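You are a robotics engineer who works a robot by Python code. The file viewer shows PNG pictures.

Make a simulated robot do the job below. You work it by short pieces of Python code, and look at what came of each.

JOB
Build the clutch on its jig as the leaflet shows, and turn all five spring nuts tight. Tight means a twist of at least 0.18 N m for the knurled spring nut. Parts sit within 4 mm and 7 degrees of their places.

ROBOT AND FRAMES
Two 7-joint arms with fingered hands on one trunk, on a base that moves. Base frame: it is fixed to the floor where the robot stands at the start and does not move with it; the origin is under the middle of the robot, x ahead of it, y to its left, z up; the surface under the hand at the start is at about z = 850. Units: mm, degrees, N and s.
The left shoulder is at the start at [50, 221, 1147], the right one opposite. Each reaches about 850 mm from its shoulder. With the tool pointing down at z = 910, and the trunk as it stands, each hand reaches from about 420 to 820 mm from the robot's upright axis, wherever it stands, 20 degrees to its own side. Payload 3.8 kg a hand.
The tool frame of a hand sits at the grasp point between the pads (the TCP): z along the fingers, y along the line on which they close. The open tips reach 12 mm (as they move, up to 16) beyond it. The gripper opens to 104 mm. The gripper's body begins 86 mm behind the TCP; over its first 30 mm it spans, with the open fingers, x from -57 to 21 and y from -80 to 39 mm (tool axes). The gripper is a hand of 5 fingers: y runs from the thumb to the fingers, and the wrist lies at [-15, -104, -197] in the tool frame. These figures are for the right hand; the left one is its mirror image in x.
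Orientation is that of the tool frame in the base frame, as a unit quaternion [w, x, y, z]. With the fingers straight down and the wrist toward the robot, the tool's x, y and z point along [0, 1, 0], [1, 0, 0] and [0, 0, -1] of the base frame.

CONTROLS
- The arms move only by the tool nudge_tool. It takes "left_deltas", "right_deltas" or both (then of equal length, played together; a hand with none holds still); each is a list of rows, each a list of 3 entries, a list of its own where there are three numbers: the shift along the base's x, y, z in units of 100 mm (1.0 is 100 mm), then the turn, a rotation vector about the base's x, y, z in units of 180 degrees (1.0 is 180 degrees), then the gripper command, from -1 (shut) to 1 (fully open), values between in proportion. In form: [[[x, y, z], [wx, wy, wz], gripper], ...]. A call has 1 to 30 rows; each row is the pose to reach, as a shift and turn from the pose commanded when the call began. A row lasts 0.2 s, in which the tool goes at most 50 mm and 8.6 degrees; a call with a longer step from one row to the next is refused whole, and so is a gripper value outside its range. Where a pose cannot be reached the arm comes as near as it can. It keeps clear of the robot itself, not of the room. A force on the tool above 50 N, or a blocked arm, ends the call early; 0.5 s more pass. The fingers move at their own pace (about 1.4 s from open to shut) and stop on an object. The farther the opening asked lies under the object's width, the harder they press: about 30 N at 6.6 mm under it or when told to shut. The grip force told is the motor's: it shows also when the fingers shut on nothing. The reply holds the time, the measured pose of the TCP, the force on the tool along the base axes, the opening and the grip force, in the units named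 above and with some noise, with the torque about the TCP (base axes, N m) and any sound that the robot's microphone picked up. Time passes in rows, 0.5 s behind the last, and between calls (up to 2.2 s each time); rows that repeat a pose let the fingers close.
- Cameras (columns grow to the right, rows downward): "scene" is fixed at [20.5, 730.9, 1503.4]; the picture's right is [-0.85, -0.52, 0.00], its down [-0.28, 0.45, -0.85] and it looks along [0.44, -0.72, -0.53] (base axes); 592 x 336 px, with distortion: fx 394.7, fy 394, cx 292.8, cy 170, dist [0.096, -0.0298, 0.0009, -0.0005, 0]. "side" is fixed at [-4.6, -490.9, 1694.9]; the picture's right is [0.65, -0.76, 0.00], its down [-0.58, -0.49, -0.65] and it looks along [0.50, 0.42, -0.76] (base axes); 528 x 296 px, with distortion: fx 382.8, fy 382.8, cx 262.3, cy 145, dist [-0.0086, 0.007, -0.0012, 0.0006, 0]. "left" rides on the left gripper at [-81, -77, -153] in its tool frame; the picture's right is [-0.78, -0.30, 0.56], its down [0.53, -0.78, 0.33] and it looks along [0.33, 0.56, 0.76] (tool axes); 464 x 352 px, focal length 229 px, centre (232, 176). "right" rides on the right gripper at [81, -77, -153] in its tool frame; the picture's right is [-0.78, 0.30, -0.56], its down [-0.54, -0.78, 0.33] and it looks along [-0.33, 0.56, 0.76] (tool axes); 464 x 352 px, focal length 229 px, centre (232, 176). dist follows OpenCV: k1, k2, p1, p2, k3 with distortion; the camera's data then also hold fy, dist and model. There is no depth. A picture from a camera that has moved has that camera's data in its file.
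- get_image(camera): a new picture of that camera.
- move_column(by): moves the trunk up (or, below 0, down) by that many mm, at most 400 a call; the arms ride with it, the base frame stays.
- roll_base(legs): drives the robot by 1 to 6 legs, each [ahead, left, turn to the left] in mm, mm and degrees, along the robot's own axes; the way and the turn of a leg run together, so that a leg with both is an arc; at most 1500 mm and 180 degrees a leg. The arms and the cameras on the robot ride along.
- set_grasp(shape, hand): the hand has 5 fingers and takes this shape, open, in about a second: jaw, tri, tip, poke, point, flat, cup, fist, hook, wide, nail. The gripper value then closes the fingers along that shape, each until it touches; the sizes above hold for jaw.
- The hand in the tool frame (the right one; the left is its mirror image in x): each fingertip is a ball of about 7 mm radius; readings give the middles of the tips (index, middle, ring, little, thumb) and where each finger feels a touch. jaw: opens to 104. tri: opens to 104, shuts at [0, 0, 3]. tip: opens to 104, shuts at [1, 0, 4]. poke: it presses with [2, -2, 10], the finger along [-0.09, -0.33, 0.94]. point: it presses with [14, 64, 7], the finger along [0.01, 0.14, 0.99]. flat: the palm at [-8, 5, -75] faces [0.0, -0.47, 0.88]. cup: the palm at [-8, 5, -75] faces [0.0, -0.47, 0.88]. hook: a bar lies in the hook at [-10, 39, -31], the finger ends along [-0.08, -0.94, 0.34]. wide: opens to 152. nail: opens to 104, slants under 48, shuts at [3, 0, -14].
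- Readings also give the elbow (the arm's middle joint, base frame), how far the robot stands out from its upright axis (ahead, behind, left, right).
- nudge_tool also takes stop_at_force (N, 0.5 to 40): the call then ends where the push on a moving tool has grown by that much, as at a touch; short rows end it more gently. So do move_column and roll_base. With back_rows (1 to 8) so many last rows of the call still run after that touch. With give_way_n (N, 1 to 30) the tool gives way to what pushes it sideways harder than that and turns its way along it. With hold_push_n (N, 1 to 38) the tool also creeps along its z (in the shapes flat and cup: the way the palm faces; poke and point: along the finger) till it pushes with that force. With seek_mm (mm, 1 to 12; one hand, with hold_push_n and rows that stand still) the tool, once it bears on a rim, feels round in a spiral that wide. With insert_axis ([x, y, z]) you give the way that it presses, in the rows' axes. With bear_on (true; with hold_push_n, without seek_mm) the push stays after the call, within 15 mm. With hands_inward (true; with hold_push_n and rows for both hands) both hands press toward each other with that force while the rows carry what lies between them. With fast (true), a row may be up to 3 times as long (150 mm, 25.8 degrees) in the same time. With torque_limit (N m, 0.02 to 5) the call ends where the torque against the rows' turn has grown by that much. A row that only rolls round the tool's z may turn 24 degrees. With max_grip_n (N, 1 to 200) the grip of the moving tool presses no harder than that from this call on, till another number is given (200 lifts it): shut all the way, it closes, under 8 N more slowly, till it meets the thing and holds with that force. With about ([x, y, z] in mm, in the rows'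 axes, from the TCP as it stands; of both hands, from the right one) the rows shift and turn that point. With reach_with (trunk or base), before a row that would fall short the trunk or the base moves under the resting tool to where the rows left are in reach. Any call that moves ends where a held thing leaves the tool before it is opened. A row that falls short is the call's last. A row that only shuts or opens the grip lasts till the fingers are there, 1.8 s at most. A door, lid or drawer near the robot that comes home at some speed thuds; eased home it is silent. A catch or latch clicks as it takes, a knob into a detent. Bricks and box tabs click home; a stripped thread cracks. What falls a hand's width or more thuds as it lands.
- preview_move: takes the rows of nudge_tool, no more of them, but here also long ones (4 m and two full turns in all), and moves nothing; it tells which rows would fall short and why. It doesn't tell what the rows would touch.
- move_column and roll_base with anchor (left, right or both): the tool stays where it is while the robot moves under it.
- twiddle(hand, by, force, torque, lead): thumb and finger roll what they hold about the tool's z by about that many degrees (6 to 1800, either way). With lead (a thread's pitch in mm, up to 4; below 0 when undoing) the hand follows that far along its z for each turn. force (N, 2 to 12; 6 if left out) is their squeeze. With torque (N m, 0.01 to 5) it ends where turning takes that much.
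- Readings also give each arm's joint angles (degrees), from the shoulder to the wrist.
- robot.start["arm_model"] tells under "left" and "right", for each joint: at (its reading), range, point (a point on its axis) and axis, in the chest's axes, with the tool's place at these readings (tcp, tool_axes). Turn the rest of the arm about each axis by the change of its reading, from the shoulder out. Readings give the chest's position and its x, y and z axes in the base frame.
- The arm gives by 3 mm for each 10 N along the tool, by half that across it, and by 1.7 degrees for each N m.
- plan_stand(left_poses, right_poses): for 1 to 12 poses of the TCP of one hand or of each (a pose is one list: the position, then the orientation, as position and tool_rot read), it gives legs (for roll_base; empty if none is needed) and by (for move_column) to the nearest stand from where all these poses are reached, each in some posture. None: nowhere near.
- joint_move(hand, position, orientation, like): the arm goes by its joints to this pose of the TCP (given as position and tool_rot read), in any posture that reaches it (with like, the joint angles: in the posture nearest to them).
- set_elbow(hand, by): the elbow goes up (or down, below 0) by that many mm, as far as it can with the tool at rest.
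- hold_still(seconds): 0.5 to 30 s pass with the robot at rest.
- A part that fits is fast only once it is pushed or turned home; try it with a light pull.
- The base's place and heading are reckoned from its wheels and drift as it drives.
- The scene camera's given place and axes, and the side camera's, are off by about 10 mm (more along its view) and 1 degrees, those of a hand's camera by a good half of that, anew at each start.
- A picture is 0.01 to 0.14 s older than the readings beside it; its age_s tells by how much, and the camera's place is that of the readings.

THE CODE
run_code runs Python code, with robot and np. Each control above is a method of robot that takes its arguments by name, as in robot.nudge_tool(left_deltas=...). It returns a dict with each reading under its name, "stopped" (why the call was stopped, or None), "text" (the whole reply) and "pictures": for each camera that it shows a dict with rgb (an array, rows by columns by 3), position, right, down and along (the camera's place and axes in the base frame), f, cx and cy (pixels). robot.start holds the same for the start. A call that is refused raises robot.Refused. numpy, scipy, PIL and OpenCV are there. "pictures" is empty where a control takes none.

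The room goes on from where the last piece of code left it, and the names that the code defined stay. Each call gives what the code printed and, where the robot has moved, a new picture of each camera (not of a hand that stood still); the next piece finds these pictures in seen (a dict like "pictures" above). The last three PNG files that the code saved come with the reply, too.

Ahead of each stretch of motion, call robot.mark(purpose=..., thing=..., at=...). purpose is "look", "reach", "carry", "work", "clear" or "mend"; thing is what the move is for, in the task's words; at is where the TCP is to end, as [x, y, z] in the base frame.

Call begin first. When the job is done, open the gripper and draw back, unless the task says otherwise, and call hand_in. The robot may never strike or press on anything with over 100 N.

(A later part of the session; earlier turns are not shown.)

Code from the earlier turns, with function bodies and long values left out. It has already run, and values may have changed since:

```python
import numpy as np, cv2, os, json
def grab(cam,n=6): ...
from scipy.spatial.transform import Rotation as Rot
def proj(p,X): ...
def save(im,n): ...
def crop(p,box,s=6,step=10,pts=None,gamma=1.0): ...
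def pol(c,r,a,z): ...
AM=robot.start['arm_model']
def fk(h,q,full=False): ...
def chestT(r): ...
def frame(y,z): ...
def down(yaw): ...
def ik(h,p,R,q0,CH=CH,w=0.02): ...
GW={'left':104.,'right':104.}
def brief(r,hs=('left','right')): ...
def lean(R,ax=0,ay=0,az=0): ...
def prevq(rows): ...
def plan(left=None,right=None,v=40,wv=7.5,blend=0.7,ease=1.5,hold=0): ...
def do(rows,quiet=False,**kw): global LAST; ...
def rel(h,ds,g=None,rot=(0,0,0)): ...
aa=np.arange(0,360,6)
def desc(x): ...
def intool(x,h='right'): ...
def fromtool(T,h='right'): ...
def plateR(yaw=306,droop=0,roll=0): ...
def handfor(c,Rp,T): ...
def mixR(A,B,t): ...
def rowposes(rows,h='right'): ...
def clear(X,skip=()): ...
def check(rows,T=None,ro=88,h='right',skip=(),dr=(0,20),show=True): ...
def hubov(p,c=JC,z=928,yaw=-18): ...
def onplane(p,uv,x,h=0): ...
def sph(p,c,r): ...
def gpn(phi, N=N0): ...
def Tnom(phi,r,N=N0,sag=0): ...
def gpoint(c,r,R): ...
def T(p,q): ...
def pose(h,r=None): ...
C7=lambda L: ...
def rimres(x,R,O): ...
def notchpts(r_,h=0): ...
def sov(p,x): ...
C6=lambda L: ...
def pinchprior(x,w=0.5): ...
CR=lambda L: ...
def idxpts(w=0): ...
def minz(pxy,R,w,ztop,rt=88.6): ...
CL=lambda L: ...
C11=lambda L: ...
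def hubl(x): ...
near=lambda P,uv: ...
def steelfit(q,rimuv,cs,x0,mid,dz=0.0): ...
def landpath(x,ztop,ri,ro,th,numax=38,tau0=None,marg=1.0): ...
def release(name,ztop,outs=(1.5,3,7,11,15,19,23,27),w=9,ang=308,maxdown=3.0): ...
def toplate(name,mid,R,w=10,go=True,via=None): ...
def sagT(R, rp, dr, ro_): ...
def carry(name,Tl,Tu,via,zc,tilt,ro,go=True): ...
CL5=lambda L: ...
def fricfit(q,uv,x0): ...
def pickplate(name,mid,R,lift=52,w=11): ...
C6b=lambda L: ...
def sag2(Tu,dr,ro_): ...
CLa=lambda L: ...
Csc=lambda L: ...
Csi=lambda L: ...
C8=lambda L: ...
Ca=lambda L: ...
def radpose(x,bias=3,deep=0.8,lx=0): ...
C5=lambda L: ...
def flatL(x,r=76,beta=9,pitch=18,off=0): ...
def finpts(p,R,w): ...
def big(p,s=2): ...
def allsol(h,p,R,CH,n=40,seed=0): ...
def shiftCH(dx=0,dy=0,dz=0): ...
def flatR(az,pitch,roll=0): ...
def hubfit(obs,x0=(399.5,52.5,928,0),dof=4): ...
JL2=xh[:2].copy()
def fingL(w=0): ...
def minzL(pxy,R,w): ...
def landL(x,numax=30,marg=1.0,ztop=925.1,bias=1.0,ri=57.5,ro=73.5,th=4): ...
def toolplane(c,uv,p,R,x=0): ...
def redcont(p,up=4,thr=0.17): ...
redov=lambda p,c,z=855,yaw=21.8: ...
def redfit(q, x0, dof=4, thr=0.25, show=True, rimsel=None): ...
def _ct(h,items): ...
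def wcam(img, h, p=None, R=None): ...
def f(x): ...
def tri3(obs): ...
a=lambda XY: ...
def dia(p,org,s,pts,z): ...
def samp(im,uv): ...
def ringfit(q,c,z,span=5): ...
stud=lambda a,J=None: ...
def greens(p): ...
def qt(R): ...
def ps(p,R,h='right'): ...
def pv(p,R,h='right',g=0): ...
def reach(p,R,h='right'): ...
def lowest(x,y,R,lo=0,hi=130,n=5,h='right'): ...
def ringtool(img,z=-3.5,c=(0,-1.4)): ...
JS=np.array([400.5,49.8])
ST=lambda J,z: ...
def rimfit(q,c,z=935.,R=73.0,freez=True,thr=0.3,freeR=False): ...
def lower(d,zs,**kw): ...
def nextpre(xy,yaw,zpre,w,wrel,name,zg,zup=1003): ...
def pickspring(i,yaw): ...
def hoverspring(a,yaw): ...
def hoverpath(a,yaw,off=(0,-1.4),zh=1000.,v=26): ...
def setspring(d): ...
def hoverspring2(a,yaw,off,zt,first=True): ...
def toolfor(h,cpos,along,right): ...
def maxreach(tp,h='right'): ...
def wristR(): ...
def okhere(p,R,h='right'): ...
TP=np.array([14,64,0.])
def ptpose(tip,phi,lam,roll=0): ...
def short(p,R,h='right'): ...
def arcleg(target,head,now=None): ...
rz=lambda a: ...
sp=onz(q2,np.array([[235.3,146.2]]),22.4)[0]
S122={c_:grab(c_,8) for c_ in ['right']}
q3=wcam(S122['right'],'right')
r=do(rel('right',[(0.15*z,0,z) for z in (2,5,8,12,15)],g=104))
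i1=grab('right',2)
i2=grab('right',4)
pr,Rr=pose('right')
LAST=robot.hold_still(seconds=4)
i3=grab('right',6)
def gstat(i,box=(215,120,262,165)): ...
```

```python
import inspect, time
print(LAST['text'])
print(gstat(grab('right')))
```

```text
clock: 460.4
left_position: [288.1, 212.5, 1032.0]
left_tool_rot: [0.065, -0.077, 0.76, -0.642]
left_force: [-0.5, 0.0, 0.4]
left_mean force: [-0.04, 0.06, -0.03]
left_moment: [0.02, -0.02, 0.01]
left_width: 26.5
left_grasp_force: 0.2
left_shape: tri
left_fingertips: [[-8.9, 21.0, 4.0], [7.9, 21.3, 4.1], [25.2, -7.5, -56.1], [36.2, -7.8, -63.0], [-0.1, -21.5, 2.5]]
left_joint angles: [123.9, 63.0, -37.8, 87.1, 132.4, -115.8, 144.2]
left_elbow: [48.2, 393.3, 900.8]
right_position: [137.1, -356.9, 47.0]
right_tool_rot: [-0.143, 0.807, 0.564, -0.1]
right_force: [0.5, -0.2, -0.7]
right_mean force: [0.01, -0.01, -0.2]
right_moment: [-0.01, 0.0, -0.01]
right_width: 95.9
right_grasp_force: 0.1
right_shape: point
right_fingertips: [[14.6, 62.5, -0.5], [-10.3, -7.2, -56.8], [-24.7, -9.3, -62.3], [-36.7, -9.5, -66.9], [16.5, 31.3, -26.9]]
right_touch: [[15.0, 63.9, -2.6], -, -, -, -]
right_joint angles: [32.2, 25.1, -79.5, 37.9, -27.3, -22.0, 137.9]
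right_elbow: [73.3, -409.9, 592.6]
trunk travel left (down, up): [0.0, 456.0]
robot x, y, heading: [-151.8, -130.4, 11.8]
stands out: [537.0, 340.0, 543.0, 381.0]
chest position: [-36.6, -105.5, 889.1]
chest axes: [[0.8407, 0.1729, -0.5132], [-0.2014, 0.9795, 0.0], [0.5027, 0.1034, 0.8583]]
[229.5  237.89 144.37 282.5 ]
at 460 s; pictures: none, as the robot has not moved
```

```python
ims={c:grab(c) for c in ['scene','side','left','right']}
print(type(ims['right']), ims['right'].keys() if hasattr(ims['right'],'keys') else None)
from PIL import Image
def rgbof(i): 
    return np.clip(i['rgb'] if isinstance(i,dict) else i,0,255).astype(np.uint8)
Image.fromarray(rgbof(ims['right'])).resize((928,704),Image.LANCZOS).save('a.png')
Image.fromarray(rgbof(ims['scene'])).resize((1184,672),Image.LANCZOS).save('b.png')
Image.fromarray(rgbof(ims['side'])).resize((1056,592),Image.LANCZOS).save('c.png')
import dis
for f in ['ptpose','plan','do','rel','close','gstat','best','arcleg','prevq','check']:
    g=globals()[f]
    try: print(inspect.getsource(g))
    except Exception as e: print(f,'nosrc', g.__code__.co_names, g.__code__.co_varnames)
```

```text
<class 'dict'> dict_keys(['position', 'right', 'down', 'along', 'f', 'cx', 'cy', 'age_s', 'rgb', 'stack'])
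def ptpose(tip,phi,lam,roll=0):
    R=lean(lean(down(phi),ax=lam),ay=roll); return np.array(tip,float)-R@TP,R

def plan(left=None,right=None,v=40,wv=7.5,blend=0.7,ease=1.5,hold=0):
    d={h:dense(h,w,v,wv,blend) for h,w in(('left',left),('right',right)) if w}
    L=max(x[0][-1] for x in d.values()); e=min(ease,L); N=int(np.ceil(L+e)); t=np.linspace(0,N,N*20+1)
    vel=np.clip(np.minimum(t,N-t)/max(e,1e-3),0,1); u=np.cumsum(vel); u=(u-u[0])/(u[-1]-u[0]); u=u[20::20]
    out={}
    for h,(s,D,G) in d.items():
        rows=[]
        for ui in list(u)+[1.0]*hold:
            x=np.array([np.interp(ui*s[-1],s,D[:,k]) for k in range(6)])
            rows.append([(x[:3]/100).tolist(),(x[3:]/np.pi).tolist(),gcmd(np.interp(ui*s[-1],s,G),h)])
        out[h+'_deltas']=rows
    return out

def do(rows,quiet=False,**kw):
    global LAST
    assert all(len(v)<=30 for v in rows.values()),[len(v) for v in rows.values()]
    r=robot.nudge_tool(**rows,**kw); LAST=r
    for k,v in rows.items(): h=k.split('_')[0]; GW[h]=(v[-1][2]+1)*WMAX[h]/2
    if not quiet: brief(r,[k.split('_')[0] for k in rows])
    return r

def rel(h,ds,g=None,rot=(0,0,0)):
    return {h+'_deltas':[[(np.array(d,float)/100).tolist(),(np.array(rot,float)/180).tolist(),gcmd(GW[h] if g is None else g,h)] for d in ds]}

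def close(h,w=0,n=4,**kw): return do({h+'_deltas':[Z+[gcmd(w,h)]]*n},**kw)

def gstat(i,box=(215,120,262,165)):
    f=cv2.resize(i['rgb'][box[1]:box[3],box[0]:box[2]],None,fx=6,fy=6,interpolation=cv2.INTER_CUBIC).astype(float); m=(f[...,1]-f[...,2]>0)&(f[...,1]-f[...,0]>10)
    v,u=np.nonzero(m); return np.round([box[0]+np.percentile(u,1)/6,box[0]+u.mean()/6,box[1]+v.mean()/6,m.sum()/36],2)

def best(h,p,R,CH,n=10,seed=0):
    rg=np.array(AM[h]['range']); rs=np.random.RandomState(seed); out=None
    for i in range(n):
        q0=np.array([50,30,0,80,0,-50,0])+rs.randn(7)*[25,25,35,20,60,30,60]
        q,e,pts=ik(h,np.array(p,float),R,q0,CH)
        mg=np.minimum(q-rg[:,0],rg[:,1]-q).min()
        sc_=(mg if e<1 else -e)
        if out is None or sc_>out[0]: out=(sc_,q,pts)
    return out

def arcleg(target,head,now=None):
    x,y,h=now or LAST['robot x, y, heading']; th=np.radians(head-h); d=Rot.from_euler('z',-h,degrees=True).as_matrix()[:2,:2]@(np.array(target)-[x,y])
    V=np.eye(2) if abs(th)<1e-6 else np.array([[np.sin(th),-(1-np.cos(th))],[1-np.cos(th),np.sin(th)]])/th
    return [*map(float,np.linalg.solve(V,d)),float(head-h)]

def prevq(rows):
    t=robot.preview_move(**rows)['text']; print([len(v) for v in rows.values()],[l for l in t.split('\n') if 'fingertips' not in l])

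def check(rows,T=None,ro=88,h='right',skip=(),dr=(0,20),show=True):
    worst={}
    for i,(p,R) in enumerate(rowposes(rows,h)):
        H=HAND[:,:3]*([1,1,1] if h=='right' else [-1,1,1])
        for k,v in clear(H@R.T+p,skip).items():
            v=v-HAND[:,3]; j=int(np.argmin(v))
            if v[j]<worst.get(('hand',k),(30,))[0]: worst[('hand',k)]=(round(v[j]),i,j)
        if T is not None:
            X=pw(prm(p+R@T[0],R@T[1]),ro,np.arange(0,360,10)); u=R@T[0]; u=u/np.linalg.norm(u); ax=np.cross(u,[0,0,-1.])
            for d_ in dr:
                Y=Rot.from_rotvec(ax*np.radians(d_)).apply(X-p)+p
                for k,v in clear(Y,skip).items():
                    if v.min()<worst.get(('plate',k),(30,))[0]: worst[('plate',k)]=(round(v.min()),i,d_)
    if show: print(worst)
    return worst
at 460 s; pictures: a.png, b.png, c.png
```

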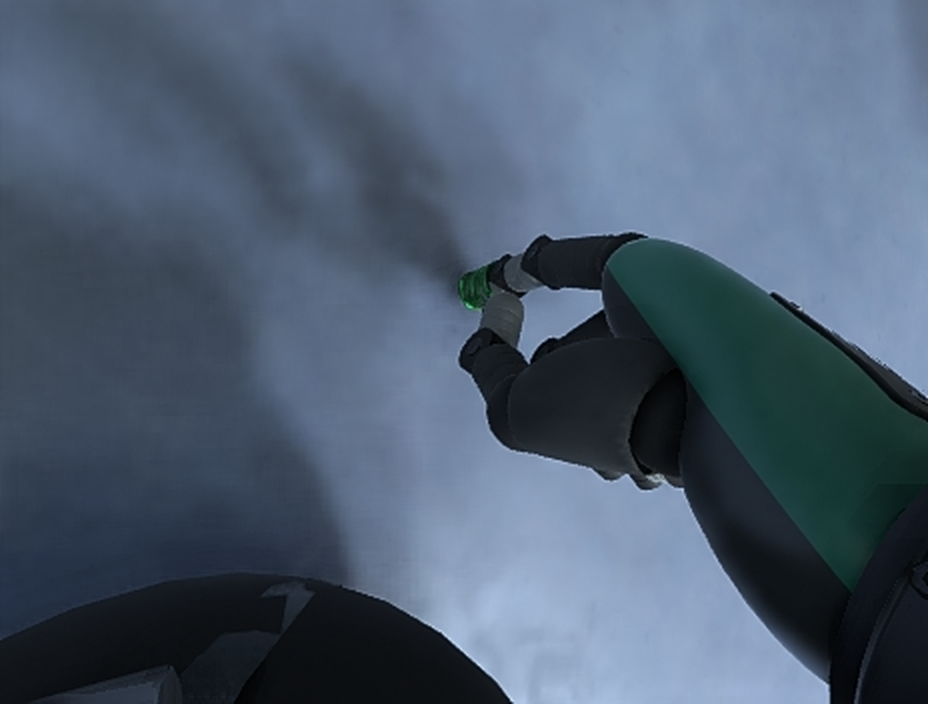

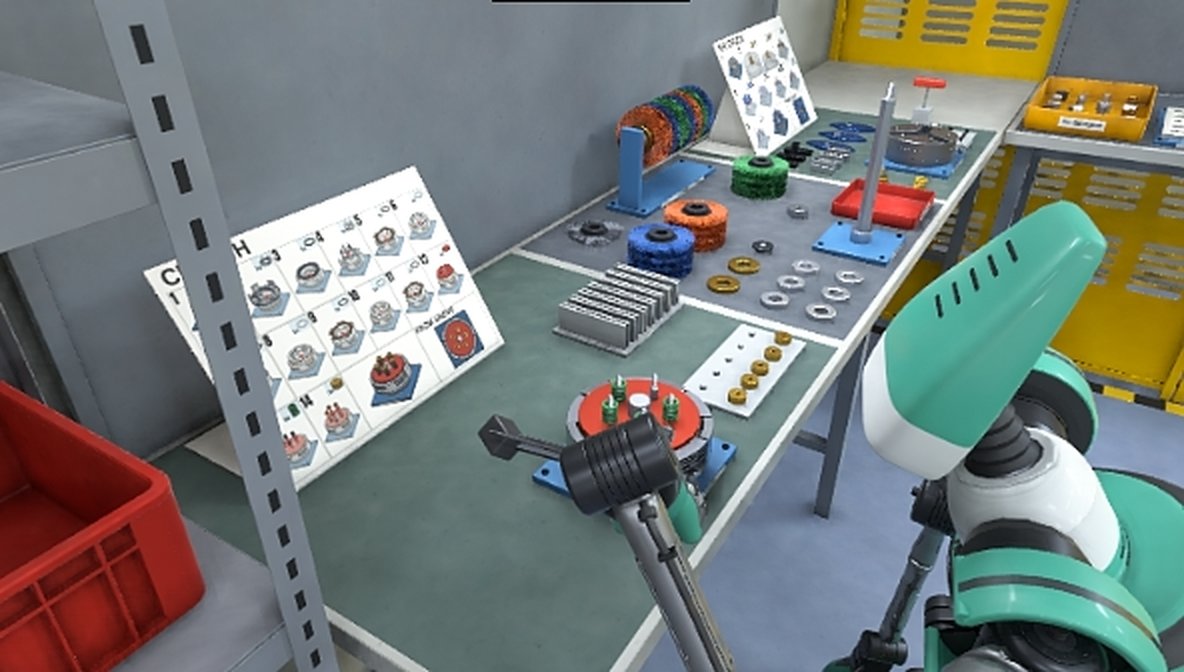

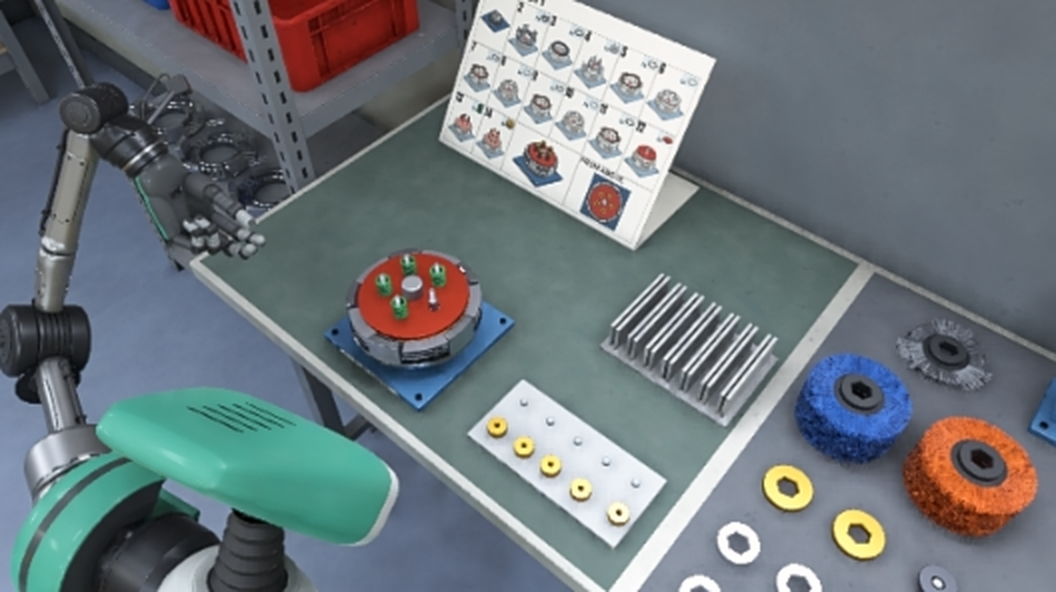

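```python
CH=chestT(LAST); pr,Rr=pose('right'); print(np.round(Rr,2)); q0=np.array(LAST['right_joint angles'])
def chestat(x,y,hd):
    A=np.eye(4); A[:3,:3]=Rot.from_euler('z',hd,degrees=True).as_matrix(); A[:2,3]=[x,y]; return A@chestT(robot.start)
CHup=chestat(-151.8,-130.4,11.8); CHw=chestat(-104,2,0)
def track(h,q,ps,CHs):
    for (p,R),C in zip(ps,CHs):
        q,e,pts=ik(h,np.array(p,float),R,q,C); print(np.round(p),np.round(R[:,2],2),np.round(q),round(e,1),'el',np.round(pts[3]),'wr',np.round(pts[5]))
    return q
R1=frame([1,-0.4,0],[0.05,-0.35,-0.93]); p1=np.array([140,-430,330.])
q=track('right',q0,[(pr+(p1-pr)*t,mixR(Rr,R1,t)) for t in np.linspace(0.1,1,5)],[CH]*5)
def mixC(A,B,t):
    M=np.eye(4); M[:3,:3]=mixR(A[:3,:3],B[:3,:3],t); M[:3,3]=A[:3,3]*(1-t)+B[:3,3]*t; return M
q=track('right',q,[(p1+[0,0,230*t],R1) for t in np.linspace(0.2,1,5)],[mixC(CH,CHup,t) for t in np.linspace(0.2,1,5)])
pl,Rl=pose('left'); ql=np.array(LAST['left_joint angles'])
ql=track('left',ql,[(pl+[0,0,230*t],Rl) for t in np.linspace(0.2,1,5)],[mixC(CH,CHup,t) for t in np.linspace(0.2,1,5)])
A=CHw@np.linalg.inv(CHup); p2=A[:3,:3]@(p1+[0,0,230])+A[:3,3]; R2=A[:3,:3]@R1
pe,Re=ptpose([400.6,13.3,1020],90,8); print(p2,pe)
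for o in allsol('right',pe,Re,CHw,20)[:5]: print(round(o[0]),np.round(o[1]),np.round(o[2][3]))
```

```text
[[ 0.34  0.88 -0.32]
 [ 0.94 -0.32  0.12]
 [-0.   -0.34 -0.94]]
[ 137. -364.   75.] [-0.29  0.07 -0.96] [ 30.  34. -80.  55. -23. -33. 133.] 0.0 el [  73. -450.  610.] wr [  95. -358.  295.]
[ 138. -381.  139.] [-0.21 -0.04 -0.98] [ 27.  46. -80.  78. -24. -51. 130.] 0.0 el [  71. -502.  645.] wr [  77. -351.  352.]
[ 139. -397.  203.] [-0.12 -0.14 -0.98] [ 25.  54. -80.  95. -26. -66. 129.] 0.2 el [  70. -534.  676.] wr [  60. -346.  406.]
[ 139. -414.  266.] [-0.03 -0.25 -0.97] [ 22.  61. -81. 108. -30. -80. 127.] 0.0 el [  71. -556.  704.] wr [  43. -343.  455.]
[ 140. -430.  330.] [ 0.05 -0.35 -0.93] [ 20.  67. -81. 119. -34. -92. 125.] 0.0 el [  72. -573.  731.] wr [  27. -341.  501.]
[ 140. -430.  376.] [ 0.05 -0.35 -0.93] [ 19.  66. -82. 117. -32. -91. 124.] 0.0 el [  61. -572.  780.] wr [  27. -341.  547.]
[ 140. -430.  422.] [ 0.05 -0.35 -0.93] [ 19.  65. -83. 114. -29. -89. 123.] 0.0 el [  49. -571.  828.] wr [  27. -341.  593.]
[ 140. -430.  468.] [ 0.05 -0.35 -0.93] [ 18.  63. -84. 112. -27. -88. 121.] 0.0 el [  38. -569.  877.] wr [  27. -341.  639.]
[ 140. -430.  514.] [ 0.05 -0.35 -0.93] [ 17.  61. -85. 109. -25. -86. 120.] 0.0 el [  26. -566.  926.] wr [  27. -341.  685.]
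[ 140. -430.  560.] [ 0.05 -0.35 -0.93] [ 16.  59. -86. 105. -22. -84. 120.] 0.0 el [  16. -563.  974.] wr [  27. -341.  731.]
[ 288.  212. 1078.] [ 0.2  -0.97 -0.17] [ 122.   63.  -44.   84.  132. -114.  140.] 0.1 el [ 28. 389. 960.] wr [ 238.  383. 1214.]
[ 288.  212. 1124.] [ 0.2  -0.97 -0.17] [ 118.   61.  -47.   81.  130. -113.  137.] 0.1 el [  16.  382. 1017.] wr [ 238.  383. 1260.]
[ 288.  212. 1170.] [ 0.2  -0.97 -0.17] [ 114.   60.  -49.   78.  128. -113.  134.] 0.1 el [   5.  373. 1073.] wr [ 238.  383. 1306.]
[ 288.  212. 1216.] [ 0.2  -0.97 -0.17] [ 110.   57.  -52.   74.  126. -112.  130.] 0.1 el [  -6.  364. 1131.] wr [ 238.  383. 1352.]
[ 288.  212. 1262.] [ 0.2  -0.97 -0.17] [ 106.   55.  -55.   70.  125. -112.  127.] 0.1 el [ -15.  354. 1189.] wr [ 238.  383. 1398.]
[ 120.37 -350.94  560.  ] [ 414.6   -50.08 1028.91]
31 [104.  34. -83.  84. -68.  78. 141.] [ 204. -357. 1176.]
13 [  77.   21.  -42.   84.   82. -102.  -36.] [ 215. -306. 1066.]
8 [  73.   17.  -35.   84.   75. -107.  -38.] [ 214. -287. 1049.]
3 [  70.   12.  -29.   84.   68. -112.  -39.] [ 213. -265. 1033.]
1 [  69.   10.  -26.   84.   65. -114.  -40.] [ 212. -256. 1028.]
at 460 s; pictures: none, as the robot has not moved
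```

```python
p1=np.array([140,-440,340.])
rows=plan(right=[(pr+[0,-6,45],mixR(Rr,R1,0.08),None,16),(p1,R1)],v=30,wv=5,blend=1.0,ease=3)
prevq(rows); print(rows['right_deltas'][0],rows['right_deltas'][-1],GW)
robot.mark(purpose='mend',thing='fallen spring',at=p1.tolist())
r=do(rows); i=grab('right'); print(gstat(i),r['right_touch'],r['right_joint angles'])
save(crop(i,(200,100,300,180),8,10),'a.png')
```

```text
[15] ['every row is in reach']
[[2.640603366864108e-06, -0.003598346101044256, 0.02668688566751921], [-0.0007279267359003807, -0.0005771867872430985, 8.451470846064183e-05], 1.0] [[0.029000000000000054, -0.8310000000000004, 2.929999999999999], [-0.15203272577001423, -0.12054960508417778, 0.017651503731391207], 1.0] {'left': 27.000000000000004, 'right': 104.0}
t 463.7 stopped: None
  right [ 141.3 -439.2  339.7] z [ 0.05 -0.35 -0.93] y [ 0.93 -0.31  0.17] F [-0.2, 0.1, -0.2] M [-0.02, 0.01, -0.03] w 0.1 gf 0.1 q [ 21  70 -83 120 -34 -92 126]
  > right_touch: [[15.7, 64.6, -1.2], -, -, -, -]
  > right joints allow a turn about the tool's z of: [140.0, -90.0]
[230.5  238.6  143.36 285.17] [[15.7, 64.6, -1.2], None, None, None, None] [20.9, 69.8, -82.6, 120.2, -33.5, -92.0, 125.8]
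at 464 s; pictures: scene, right, side, a.png
```

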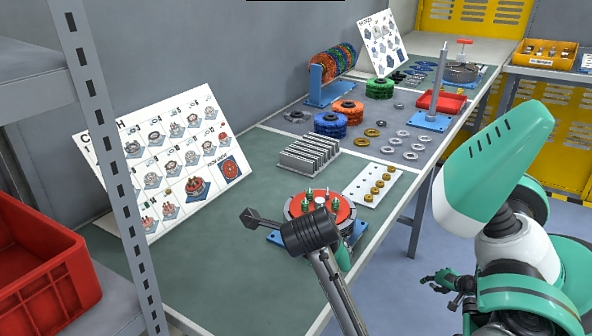

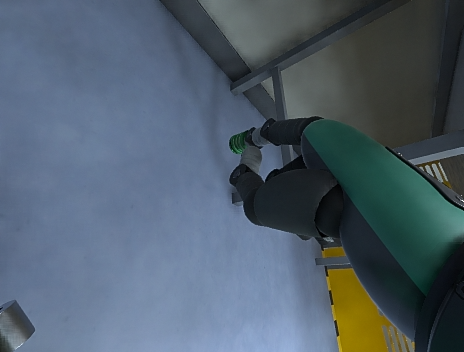

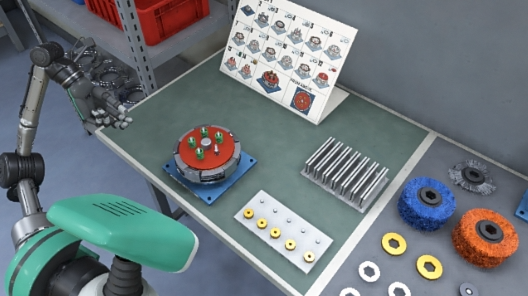

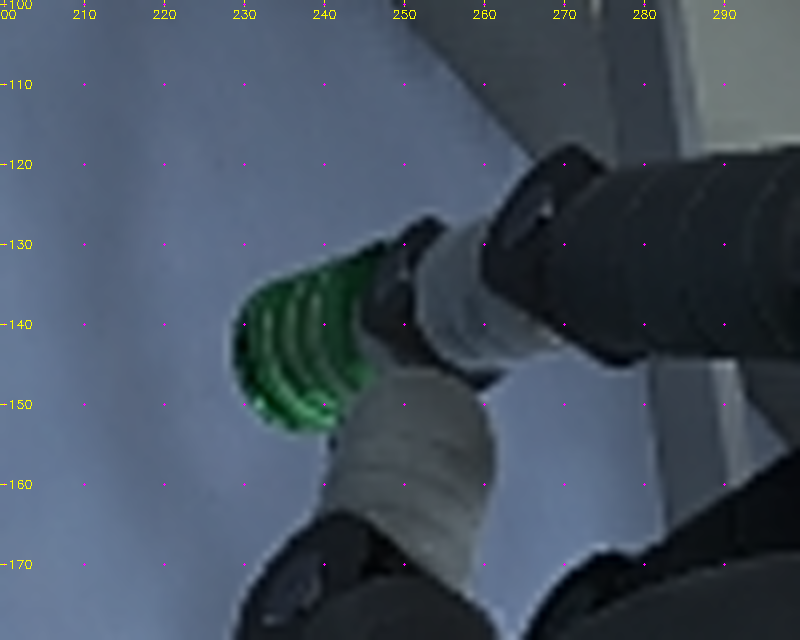

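```python
robot.mark(purpose='mend',thing='fallen spring',at=[141,-439,570])
LAST=robot.move_column(by=230); print(LAST['text'])
i=grab('right'); print(gstat(i))
pl,Rl=pose('left'); print('cam',pl+Rl@[-81,-77,-153],'wrist',pl+Rl@[15,-104,-197])
```

```text
clock: 467.2
left_position: [289.7, 212.6, 1259.7]
left_tool_rot: [0.064, -0.077, 0.761, -0.641]
left_force: [-0.2, 0.6, 0.0]
left_moment: [0.0, -0.01, -0.03]
left_width: 26.5
left_grasp_force: 0.1
left_shape: tri
left_fingertips: [[-8.9, 21.0, 4.0], [7.9, 21.3, 4.1], [25.2, -7.5, -56.1], [36.2, -7.8, -63.0], [-0.1, -21.5, 2.5]]
left_joint angles: [97.5, 52.0, -42.0, 70.7, 117.8, -115.0, 129.2]
left_elbow: [-2.8, 347.9, 1175.8]
right_position: [139.9, -441.2, 569.6]
right_tool_rot: [0.161, 0.807, 0.563, -0.082]
right_force: [0.3, -0.1, 0.6]
right_moment: [0.03, 0.05, -0.04]
right_width: 0.1
right_grasp_force: 0.1
right_shape: point
right_fingertips: [[14.6, 62.5, -0.5], [-10.3, -7.2, -56.8], [-24.7, -9.3, -62.3], [-36.7, -9.5, -66.9], [16.5, 31.3, -26.9]]
right_touch: [[15.0, 64.1, -1.3], -, -, -, -]
right_joint angles: [-13.6, 54.4, -49.7, 105.8, -32.9, -76.3, 106.0]
right_elbow: [-67.9, -569.2, 970.1]
trunk travel left (down, up): [-230.0, 226.0]
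robot x, y, heading: [-151.8, -130.4, 11.8]
stands out: [539.0, 340.0, 507.0, 524.0]
chest position: [-144.6, -127.3, 1159.2]
chest axes: [[0.9706, 0.1996, -0.1345], [-0.2014, 0.9795, 0.0], [0.1317, 0.0271, 0.9909]]
[228.83 239.53 142.81 391.67]
cam [ 341.78  363.68 1361.49] wrist [ 240.02  382.55 1395.71]
at 467 s; pictures: scene, right, left, side
```

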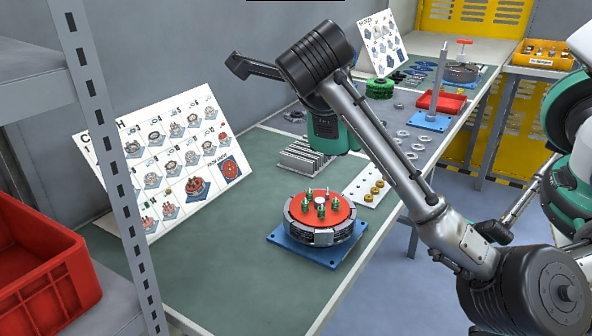

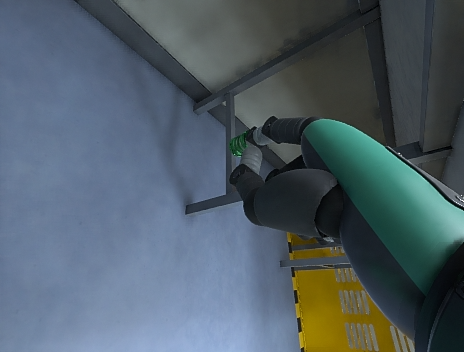

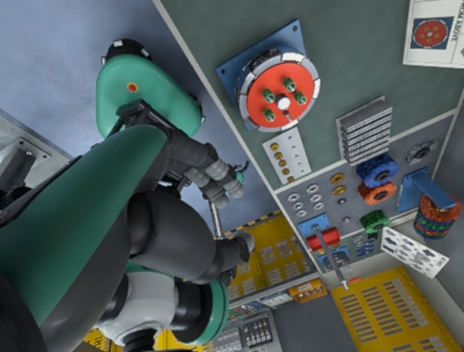

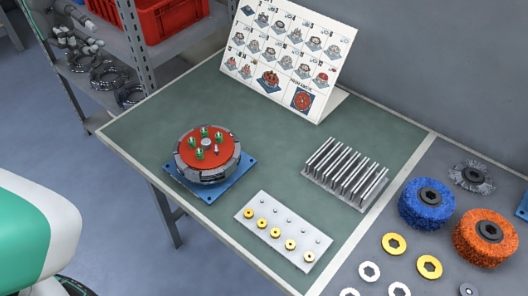

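```python
save(crop(i,(200,100,300,180),8,10),'b.png')
leg=arcleg((-104,-22),0); print(leg)
robot.mark(purpose='mend',thing='fallen spring',at=[118,-386,570])
LAST=robot.roll_base(legs=[leg]); brief(LAST); print(LAST['robot x, y, heading'],LAST['chest position'])
i=grab('right'); print(gstat(i)); save(crop(i,(200,100,300,180),8,10),'a.png')
```

```text
[58.79335540532578, 103.09440311954566, -11.8]
t 472.6 stopped: None
  left [ 396.1  219.1 1262.2] z [-0.   -0.99 -0.17] y [ 0.    0.17 -0.99] F [0.1, 0.5, 0.4] M [0.01, -0.03, 0.03] w 26.5 gf 0.0 q [  98   52  -42   71  118 -115  129]
  right [ 115.7 -389.2  571.1] z [-0.02 -0.36 -0.93] y [ 0.85 -0.5   0.17] F [0.9, -0.1, 0.5] M [0.03, 0.02, -0.02] w 0.1 gf 0.0 q [-14  55 -50 106 -33 -76 106]
  > right_touch: [[15.2, 64.7, -0.7], -, -, -, -]
[-102.9, -21.8, -0.2] [-97.3, -25.4, 1157.7]
[229.5  238.8  143.62 315.14]
at 473 s; pictures: scene, right, left, side, b.png, a.png
```

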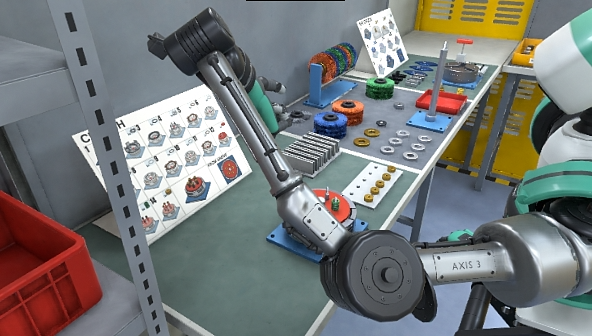

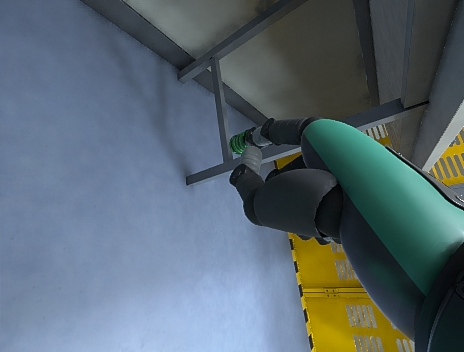

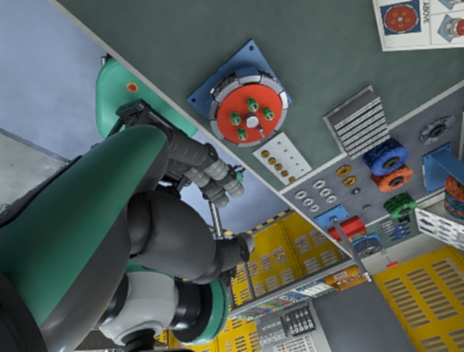

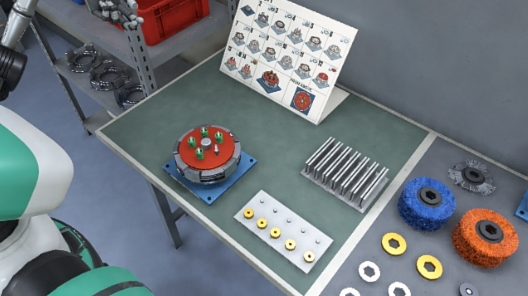

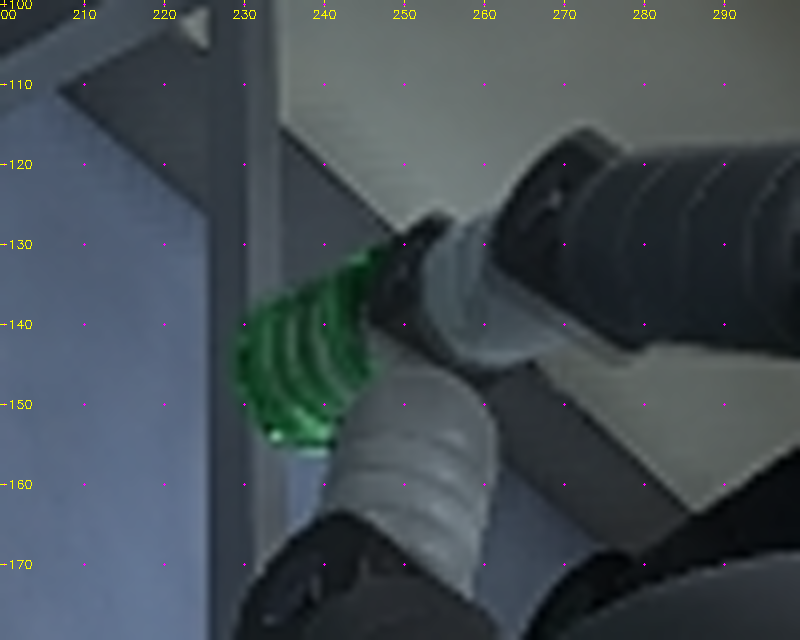

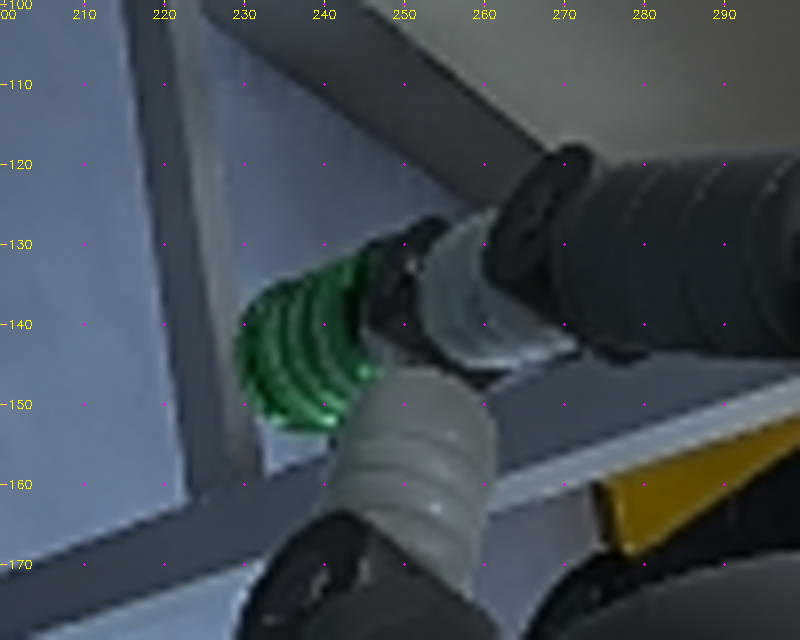

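```python
il=grab('left'); q=wcam(il,'left')
try:
    print(rimfit(q,JS,R=73.45,freez=False))
except Exception as e: print(e)
print(JS, JL2)
save(crop(q,(195,65,305,175),7,10,pts=proj(q,np.vstack([ST(JS,970.5),pol(JS,73.45,np.arange(0,360,15),935.)]))),'a.png')
CH=chestT(LAST); pr,Rr=pose('right'); q0=np.array(LAST['right_joint angles'])
pe,Re=ptpose([400.6,13.3,1030],90,8)
W=[([150,-480,760],lean(down(-25),ax=-10)),([175,-500,930],lean(down(-15),ax=-10)),([215,-450,1010],lean(down(5),ax=-5)),([340,-270,1040],lean(down(45),ax=0)),(pe,Re)]
for w in W: print(np.round(w[1][:,2],2))
rows=plan(right=W,v=34,wv=5.5,blend=1.2,ease=3); print(len(rows['right_deltas']))
ps=rowposes(rows); q=track('right',q0,ps[::2],[CH]*50)
```

```text
(array([399.98,  50.27, 935.  ,  73.45]), 145, 0.37)
[400.5  49.8] [400.1   49.72]
[ 0.16 -0.07 -0.98]
[ 0.17 -0.04 -0.98]
[ 0.09  0.01 -1.  ]
[ 0.  0. -1.]
[-0.   -0.14 -0.99]
34
[ 117. -392.  576.] [-0.02 -0.35 -0.94] [-14.  56. -49. 108. -33. -76. 107.] 0.0 el [-111. -477.  978.] wr [  24. -282.  748.]
[ 124. -411.  617.] [ 0.02 -0.29 -0.96] [-19.  68. -46. 117. -29. -73. 112.] 0.1 el [ -99. -510. 1028.] wr [  22. -316.  791.]
[ 135. -440.  677.] [ 0.08 -0.2  -0.98] [-25.  90. -42. 127. -26. -67. 128.] 0.0 el [ -53. -539. 1124.] wr [  20. -365.  854.]
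[ 146. -467.  737.] [ 0.13 -0.12 -0.98] [-24. 114. -47. 133. -29. -61. 151.] 0.0 el [   8. -523. 1224.] wr [  20. -413.  914.]
[ 156. -484.  801.] [ 0.16 -0.07 -0.98] [-17. 131. -56. 138. -38. -54. 168.] 0.0 el [  28. -483. 1304.] wr [  24. -444.  977.]
[ 166. -492.  866.] [ 0.16 -0.06 -0.98] [  4. 142. -67. 142. -47. -38. 171.] 0.0 el [ -36. -448. 1365.] wr [  31. -462. 1042.]
[ 178. -491.  926.] [ 0.16 -0.04 -0.99] [ 39. 146. -75. 143. -24.  -9. 135.] 0.2 el [-173. -433. 1349.] wr [  44. -475. 1104.]
[ 197. -472.  973.] [ 0.13 -0.01 -0.99] [ 51. 146. -69. 140. -62.  13. 171.] 5.0 el [-208. -432. 1325.] wr [  69. -484. 1155.]
[ 222. -439. 1005.] [ 0.09  0.01 -1.  ] [ 54. 141. -58. 139. -59.  25. 169.] 0.2 el [-204. -448. 1310.] wr [ 103. -467. 1193.]
[ 254. -394. 1019.] [ 0.06  0.01 -1.  ] [ 50. 132. -47. 136. -58.  32. 169.] 0.1 el [-168. -477. 1299.] wr [ 147. -442. 1210.]
[ 288. -345. 1027.] [ 0.04  0.01 -1.  ] [ 41. 121. -31. 131. -61.  39. 170.] 0.0 el [-114. -505. 1280.] wr [ 196. -410. 1221.]
[ 321. -296. 1035.] [ 0.01  0.   -1.  ] [ 17. 107.  -2. 125. -66.  49. 171.] 0.0 el [ -46. -526. 1242.] wr [ 246. -374. 1231.]
[ 347. -246. 1039.] [-0.   -0.02 -1.  ] [-12. 117.  25. 118. -56.  46. 161.] 0.0 el [  13. -503. 1277.] wr [ 292. -332. 1238.]
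[ 366. -194. 1040.] [-0.01 -0.05 -1.  ] [-25. 128.  37. 111. -46.  46. 151.] 0.0 el [  64. -468. 1300.] wr [ 330. -282. 1242.]
[ 384. -141. 1039.] [-0.01 -0.08 -1.  ] [-36. 138.  46. 102. -40.  49. 142.] 0.0 el [ 113. -428. 1306.] wr [ 367. -228. 1245.]
[ 401.  -89. 1039.] [-0.01 -0.12 -0.99] [-48. 146.  59.  91. -42.  57. 137.] 0.1 el [ 160. -390. 1285.] wr [ 403. -171. 1247.]
[ 413.  -54. 1039.] [-0.   -0.14 -0.99] [-65. 146.  82.  87. -58.  66. 140.] 14.4 el [ 188. -387. 1225.] wr [ 412. -146. 1245.]
at 473 s; pictures: a.png
```

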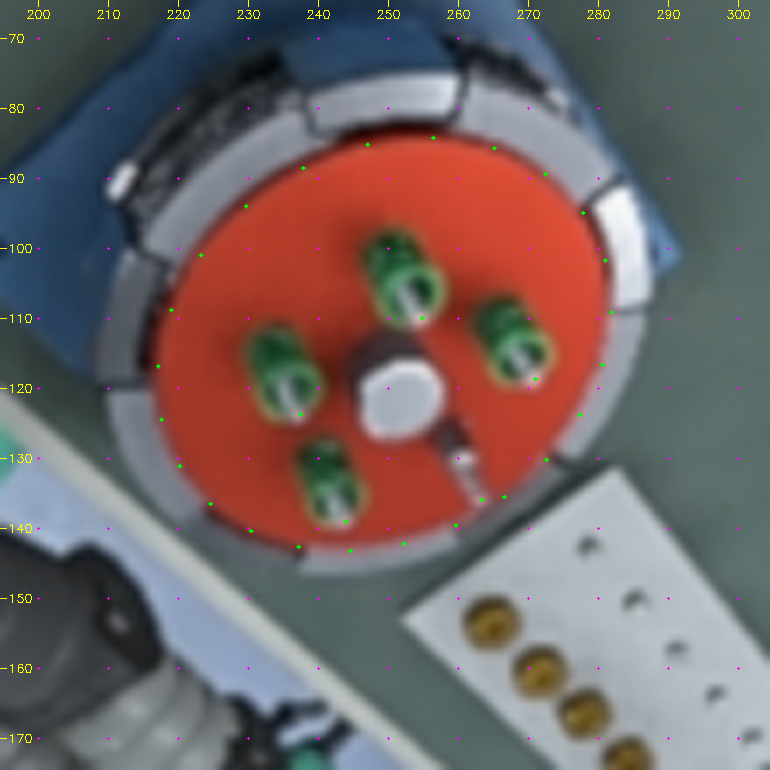

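```python
from scipy.optimize import minimize
rg=np.array(AM['right']['range'])
def fkw(h,q,C):
    E,pts,ax=fk(h,np.array(q,float),True); M=C@E; return M[:3,3],M[:3,:3],pts@C[:3,:3].T+C[:3,3]
print(fkw('right',q0,CH)[0],pr)
pe,Re=ptpose([400,12.6,1030],75,8)
qe,e,pts=ik('right',pe,Re,np.array([85,28,-55,84,85,-90,-30.]),CH); print(np.round(qe),e,np.round(pts[3]))
HP=np.array([[14,64,25],[0,0,0],[-58,20,-40],[28,41,-40],[-58,-52,-100],[27,60,-100],[81,-77,-153],[100,-77,-153],[-15,-104,-197]],float)
def bclear(X):
    dx=285-X[:,0]; dz=X[:,2]-np.where(X[:,1]<-640,1130,np.where(X[:,1]>-60,975,915))
    return np.where((dx>0)&(dz>0),np.hypot(dx,dz),np.maximum(dx,dz))
def bez(x,t): 
    a,b=x[:7],x[7:]; t=t[:,None]; return (1-t)**3*q0+3*(1-t)**2*t*a+3*(1-t)*t**2*b+t**3*qe
tt=np.linspace(0,1,21)
def cost(x,show=False):
    Q=bez(x,tt); c=20*np.sum(np.diff(Q,axis=0)**2)/1e4; P=[]
    for t,qq in zip(tt,Q):
        p,R,pts=fkw('right',qq,CH); X=HP@R.T+p; d=bclear(X).min(); P.append(p)
        c+=(max(0,(55 if t<0.85 else 25)-d)/8)**2+np.sum((np.maximum(0,14-np.minimum(qq-rg[:,0],rg[:,1]-qq))/4)**2)
        rr=np.hypot(X[:,0]+100,X[:,1]+22).min(); c+=(max(0,290-rr)/10)**2
        if show: print(np.round(p),np.round(R[:,2],2),np.round(qq),round(d),'el',np.round(pts[3]))
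    return c+20*np.sum(np.diff(P,axis=0)**2)/3e5
x0=np.r_[q0*2/3+qe/3,q0/3+qe*2/3]; s=minimize(cost,x0,method='L-BFGS-B',options=dict(maxiter=80,eps=0.05)); print(s.fun); cost(s.x,True)
```

```text
[ 116.44 -389.51  569.69] [ 115.7 -389.2  571.1]
[ 83.  27. -55.  91.  85. -90. -16.] 0.017769127513482107 [ 207. -360. 1102.]
9.12019287914405
[ 116. -390.  570.] [-0.02 -0.36 -0.93] [-14.  55. -50. 106. -33. -76. 106.] 101 el [-111. -471.  971.]
[ 106. -394.  574.] [-0.17 -0.38 -0.91] [ -9.  57. -52. 108. -22. -80.  99.] 97 el [ -95. -477.  975.]
[  99. -394.  584.] [-0.31 -0.38 -0.87] [ -4.  58. -54. 111. -11. -84.  91.] 92 el [ -80. -483.  980.]
[  95. -386.  600.] [-0.44 -0.35 -0.82] [  1.  60. -56. 113.   0. -88.  84.] 86 el [ -64. -488.  986.]
[  95. -373.  621.] [-0.55 -0.31 -0.77] [  6.  62. -56. 116.  12. -91.  77.] 80 el [ -49. -492.  992.]
[  97. -354.  647.] [-0.64 -0.27 -0.72] [ 11.  63. -56. 119.  24. -93.  70.] 74 el [ -34. -496. 1000.]
[ 102. -332.  678.] [-0.71 -0.23 -0.66] [ 17.  64. -56. 122.  35. -96.  63.] 68 el [ -20. -499. 1008.]
[ 108. -309.  712.] [-0.76 -0.21 -0.62] [ 22.  65. -56. 124.  47. -97.  57.] 62 el [  -7. -501. 1016.]
[ 115. -287.  750.] [-0.78 -0.2  -0.59] [ 28.  65. -55. 126.  57. -99.  50.] 58 el [   5. -503. 1024.]
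[ 122. -266.  789.] [-0.79 -0.21 -0.57] [  34.   65.  -54.  128.   67. -100.   44.] 55 el [  18. -503. 1032.]
[ 130. -247.  827.] [-0.78 -0.22 -0.58] [  39.   65.  -53.  129.   77. -101.   38.] 54 el [  31. -502. 1039.]
[ 138. -230.  863.] [-0.76 -0.24 -0.61] [  45.   64.  -52.  130.   85. -101.   32.] 54 el [  44. -500. 1046.]
[ 147. -214.  897.] [-0.72 -0.26 -0.65] [  50.   63.  -51.  130.   92. -101.   26.] 56 el [  58. -496. 1052.]
[ 159. -199.  928.] [-0.66 -0.26 -0.7 ] [  55.   61.  -50.  129.   97. -101.   20.] 55 el [  73. -491. 1057.]
[ 175. -184.  956.] [-0.6  -0.26 -0.76] [  60.   58.  -49.  128.  102. -101.   14.] 54 el [  89. -484. 1063.]
[ 195. -167.  981.] [-0.52 -0.24 -0.82] [  65.   55.  -49.  125.  104. -100.    9.] 71 el [ 107. -474. 1069.]
[ 221. -148. 1003.] [-0.44 -0.2  -0.88] [ 70.  51. -49. 121. 105. -98.   4.] 87 el [ 127. -460. 1075.]
[ 254. -127. 1022.] [-0.34 -0.16 -0.92] [ 74.  46. -50. 116. 103. -97.  -2.] 82 el [ 147. -443. 1081.]
[ 294. -103. 1036.] [-0.25 -0.13 -0.96] [ 77.  41. -51. 109. 100. -95.  -7.] 29 el [ 168. -421. 1088.]
[ 342.  -77. 1043.] [-0.14 -0.11 -0.98] [ 81.  34. -53. 101.  94. -92. -11.] 36 el [ 189. -393. 1095.]
[ 397.  -52. 1039.] [-0.04 -0.13 -0.99] [ 83.  27. -55.  91.  85. -90. -16.] 30 el [ 207. -360. 1102.]
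at 473 s; pictures: none, as the robot has not moved
```

```python
HR=np.array([0,0,0,0,0,0,15,15,45.])
def cost(x,show=False):
    Q=bez(x,tt); c=20*np.sum(np.diff(Q,axis=0)**2)/1e4; P=[]
    for t,qq in zip(tt,Q):
        p,R,pts=fkw('right',qq,CH); X=HP@R.T+p; d=(bclear(X)-HR).min(); P.append(p)
        c+=(max(0,(55 if t<0.85 else 25)-d)/6)**2+np.sum((np.maximum(0,14-np.minimum(qq-rg[:,0],rg[:,1]-qq))/4)**2)
        rr=np.hypot(X[:,0]+100,X[:,1]+22).min(); c+=(max(0,300-rr)/10)**2
        if show: print(np.round(p),np.round(R[:,2],2),np.round(qq),round(d),'el',np.round(pts[3]),'wr',np.round(X[8]),'cam',np.round(X[6]))
    return c+20*np.sum(np.diff(P,axis=0)**2)/3e5
s=minimize(cost,s.x,method='L-BFGS-B',options=dict(maxiter=80,eps=0.05)); print(s.fun); cost(s.x,True)
Q=bez(s.x,tt); W=[fkw('right',qq,CH)[:2] for qq in Q[1:]]
rows=plan(right=W,v=36,wv=6.5,blend=0.6,ease=3); print(len(rows['right_deltas']))
if len(rows['right_deltas'])<=30: prevq(rows)
ps=rowposes(rows); q=track('right',q0,ps[::3],[CH]*50)
```

```text
11.343021297888404
[ 116. -390.  570.] [-0.02 -0.36 -0.93] [-14.  55. -50. 106. -33. -76. 106.] 101 el [-111. -471.  971.] wr [  25. -279.  741.] cam [  98. -232.  674.]
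[ 113. -395.  583.] [-0.17 -0.36 -0.92] [ -9.  58. -51. 110. -20. -79.  98.] 90 el [ -93. -483.  982.] wr [  50. -282.  765.] cam [ 113. -237.  688.]
[ 110. -394.  599.] [-0.31 -0.34 -0.89] [ -4.  62. -52. 114.  -8. -82.  91.] 82 el [ -76. -493.  994.] wr [  76. -284.  790.] cam [ 127. -238.  706.]
[ 106. -386.  620.] [-0.44 -0.31 -0.85] [  1.  65. -53. 118.   5. -85.  84.] 76 el [ -61. -501. 1006.] wr [ 101. -284.  818.] cam [ 140. -235.  728.]
[ 104. -374.  645.] [-0.55 -0.27 -0.79] [  6.  67. -54. 121.  18. -88.  76.] 71 el [ -47. -507. 1017.] wr [ 126. -283.  847.] cam [ 150. -228.  757.]
[ 103. -357.  673.] [-0.64 -0.23 -0.73] [ 12.  69. -54. 124.  30. -91.  69.] 68 el [ -34. -511. 1027.] wr [ 149. -282.  878.] cam [ 159. -219.  790.]
[ 104. -338.  705.] [-0.71 -0.19 -0.67] [ 17.  70. -53. 126.  42. -93.  63.] 66 el [ -23. -514. 1037.] wr [ 170. -279.  910.] cam [ 167. -208.  828.]
[ 106. -317.  740.] [-0.76 -0.17 -0.62] [ 23.  71. -53. 128.  53. -95.  56.] 55 el [ -12. -516. 1045.] wr [ 189. -276.  943.] cam [ 173. -197.  870.]
[ 111. -297.  775.] [-0.79 -0.17 -0.59] [ 29.  71. -53. 130.  64. -97.  49.] 55 el [  -2. -516. 1052.] wr [ 206. -273.  976.] cam [ 178. -187.  914.]
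[ 117. -278.  811.] [-0.81 -0.18 -0.56] [ 35.  71. -52. 130.  74. -98.  43.] 60 el [   9. -516. 1057.] wr [ 221. -269. 1008.] cam [ 181. -180.  960.]
[ 125. -261.  846.] [-0.8  -0.19 -0.56] [  41.   70.  -51.  131.   83. -100.   37.] 57 el [  20. -514. 1062.] wr [ 234. -265. 1041.] cam [ 184. -175. 1004.]
[ 135. -245.  879.] [-0.78 -0.21 -0.58] [  46.   69.  -51.  130.   90. -101.   31.] 55 el [  33. -511. 1065.] wr [ 246. -260. 1072.] cam [ 186. -173. 1047.]
[ 147. -230.  910.] [-0.75 -0.23 -0.62] [  52.   67.  -50.  129.   97. -101.   25.] 56 el [  48. -507. 1068.] wr [ 258. -255. 1102.] cam [ 188. -173. 1086.]
[ 162. -216.  939.] [-0.7  -0.24 -0.67] [  57.   64.  -50.  127.  102. -101.   19.] 55 el [  64. -500. 1071.] wr [ 269. -249. 1132.] cam [ 191. -174. 1121.]
[ 181. -200.  964.] [-0.64 -0.23 -0.73] [  62.   61.  -50.  125.  105. -101.   13.] 54 el [  83. -491. 1074.] wr [ 281. -243. 1159.] cam [ 196. -175. 1152.]
[ 204. -183.  987.] [-0.56 -0.22 -0.8 ] [  67.   57.  -50.  122.  107. -100.    8.] 72 el [ 103. -480. 1077.] wr [ 295. -234. 1185.] cam [ 204. -174. 1177.]
[ 231. -162. 1007.] [-0.48 -0.19 -0.86] [ 71.  52. -50. 117. 107. -99.   3.] 81 el [ 124. -465. 1081.] wr [ 310. -223. 1207.] cam [ 216. -169. 1196.]
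[ 264. -139. 1024.] [-0.38 -0.16 -0.91] [ 75.  47. -51. 112. 105. -98.  -2.] 78 el [ 146. -446. 1086.] wr [ 327. -209. 1226.] cam [ 232. -160. 1210.]
[ 303. -112. 1036.] [-0.28 -0.13 -0.95] [ 78.  41. -52. 106. 101. -96.  -7.] 28 el [ 168. -422. 1092.] wr [ 347. -189. 1241.] cam [ 252. -143. 1216.]
[ 347.  -83. 1041.] [-0.16 -0.12 -0.98] [ 81.  34. -53.  99.  94. -93. -12.] 34 el [ 189. -393. 1097.] wr [ 369. -163. 1249.] cam [ 276. -118. 1214.]
[ 397.  -52. 1039.] [-0.04 -0.13 -0.99] [ 83.  27. -55.  91.  85. -90. -16.] 30 el [ 207. -360. 1102.] wr [ 392. -129. 1248.] cam [ 305.  -84. 1201.]
31
[ 115. -390.  573.] [-0.04 -0.36 -0.93] [-14.  55. -49. 107. -31. -77. 105.] 0.1 el [-110. -473.  973.] wr [  27. -279.  745.]
[ 110. -393.  598.] [-0.29 -0.34 -0.89] [-11.  59. -45. 114. -11. -82.  88.] 0.0 el [ -93. -487.  987.] wr [  73. -283.  789.]
[ 104. -372.  647.] [-0.55 -0.26 -0.79] [ -5.  63. -40. 121.  15. -90.  70.] 0.1 el [ -71. -498. 1002.] wr [ 127. -283.  851.]
[ 104. -333.  712.] [-0.72 -0.19 -0.67] [  2.  64. -35. 127.  39. -99.  55.] 0.0 el [ -50. -503. 1009.] wr [ 173. -279.  918.]
[ 112. -292.  785.] [-0.8  -0.17 -0.58] [  10.   62.  -30.  130.   59. -107.   42.] 0.0 el [ -28. -499. 1006.] wr [ 210. -272.  986.]
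[ 128. -256.  857.] [-0.8  -0.2  -0.57] [  20.   57.  -26.  131.   76. -114.   32.] 0.0 el [   2. -486.  994.] wr [ 238. -263. 1051.]
[ 153. -225.  921.] [-0.73 -0.23 -0.64] [  36.   55.  -29.  129.   91. -114.   24.] 0.0 el [  47. -477. 1005.] wr [ 262. -253. 1115.]
[ 195. -190.  978.] [-0.59 -0.23 -0.77] [  49.   47.  -31.  123.   98. -114.   13.] 0.0 el [  98. -450. 1011.] wr [ 289. -238. 1175.]
[ 264. -139. 1023.] [-0.38 -0.17 -0.91] [  61.   35.  -32.  112.   93. -112.    1.] 0.0 el [ 154. -401. 1023.] wr [ 327. -208. 1226.]
[ 352.  -80. 1040.] [-0.15 -0.12 -0.98] [  70.   24.  -38.   99.   81. -105.  -12.] 0.0 el [ 194. -350. 1047.] wr [ 371. -159. 1249.]
[ 397.  -52. 1039.] [-0.04 -0.13 -0.99] [  74.   19.  -41.   91.   74. -100.  -18.] 0.0 el [ 208. -327. 1060.] wr [ 392. -129. 1249.]
at 473 s; pictures: none, as the robot has not moved
```

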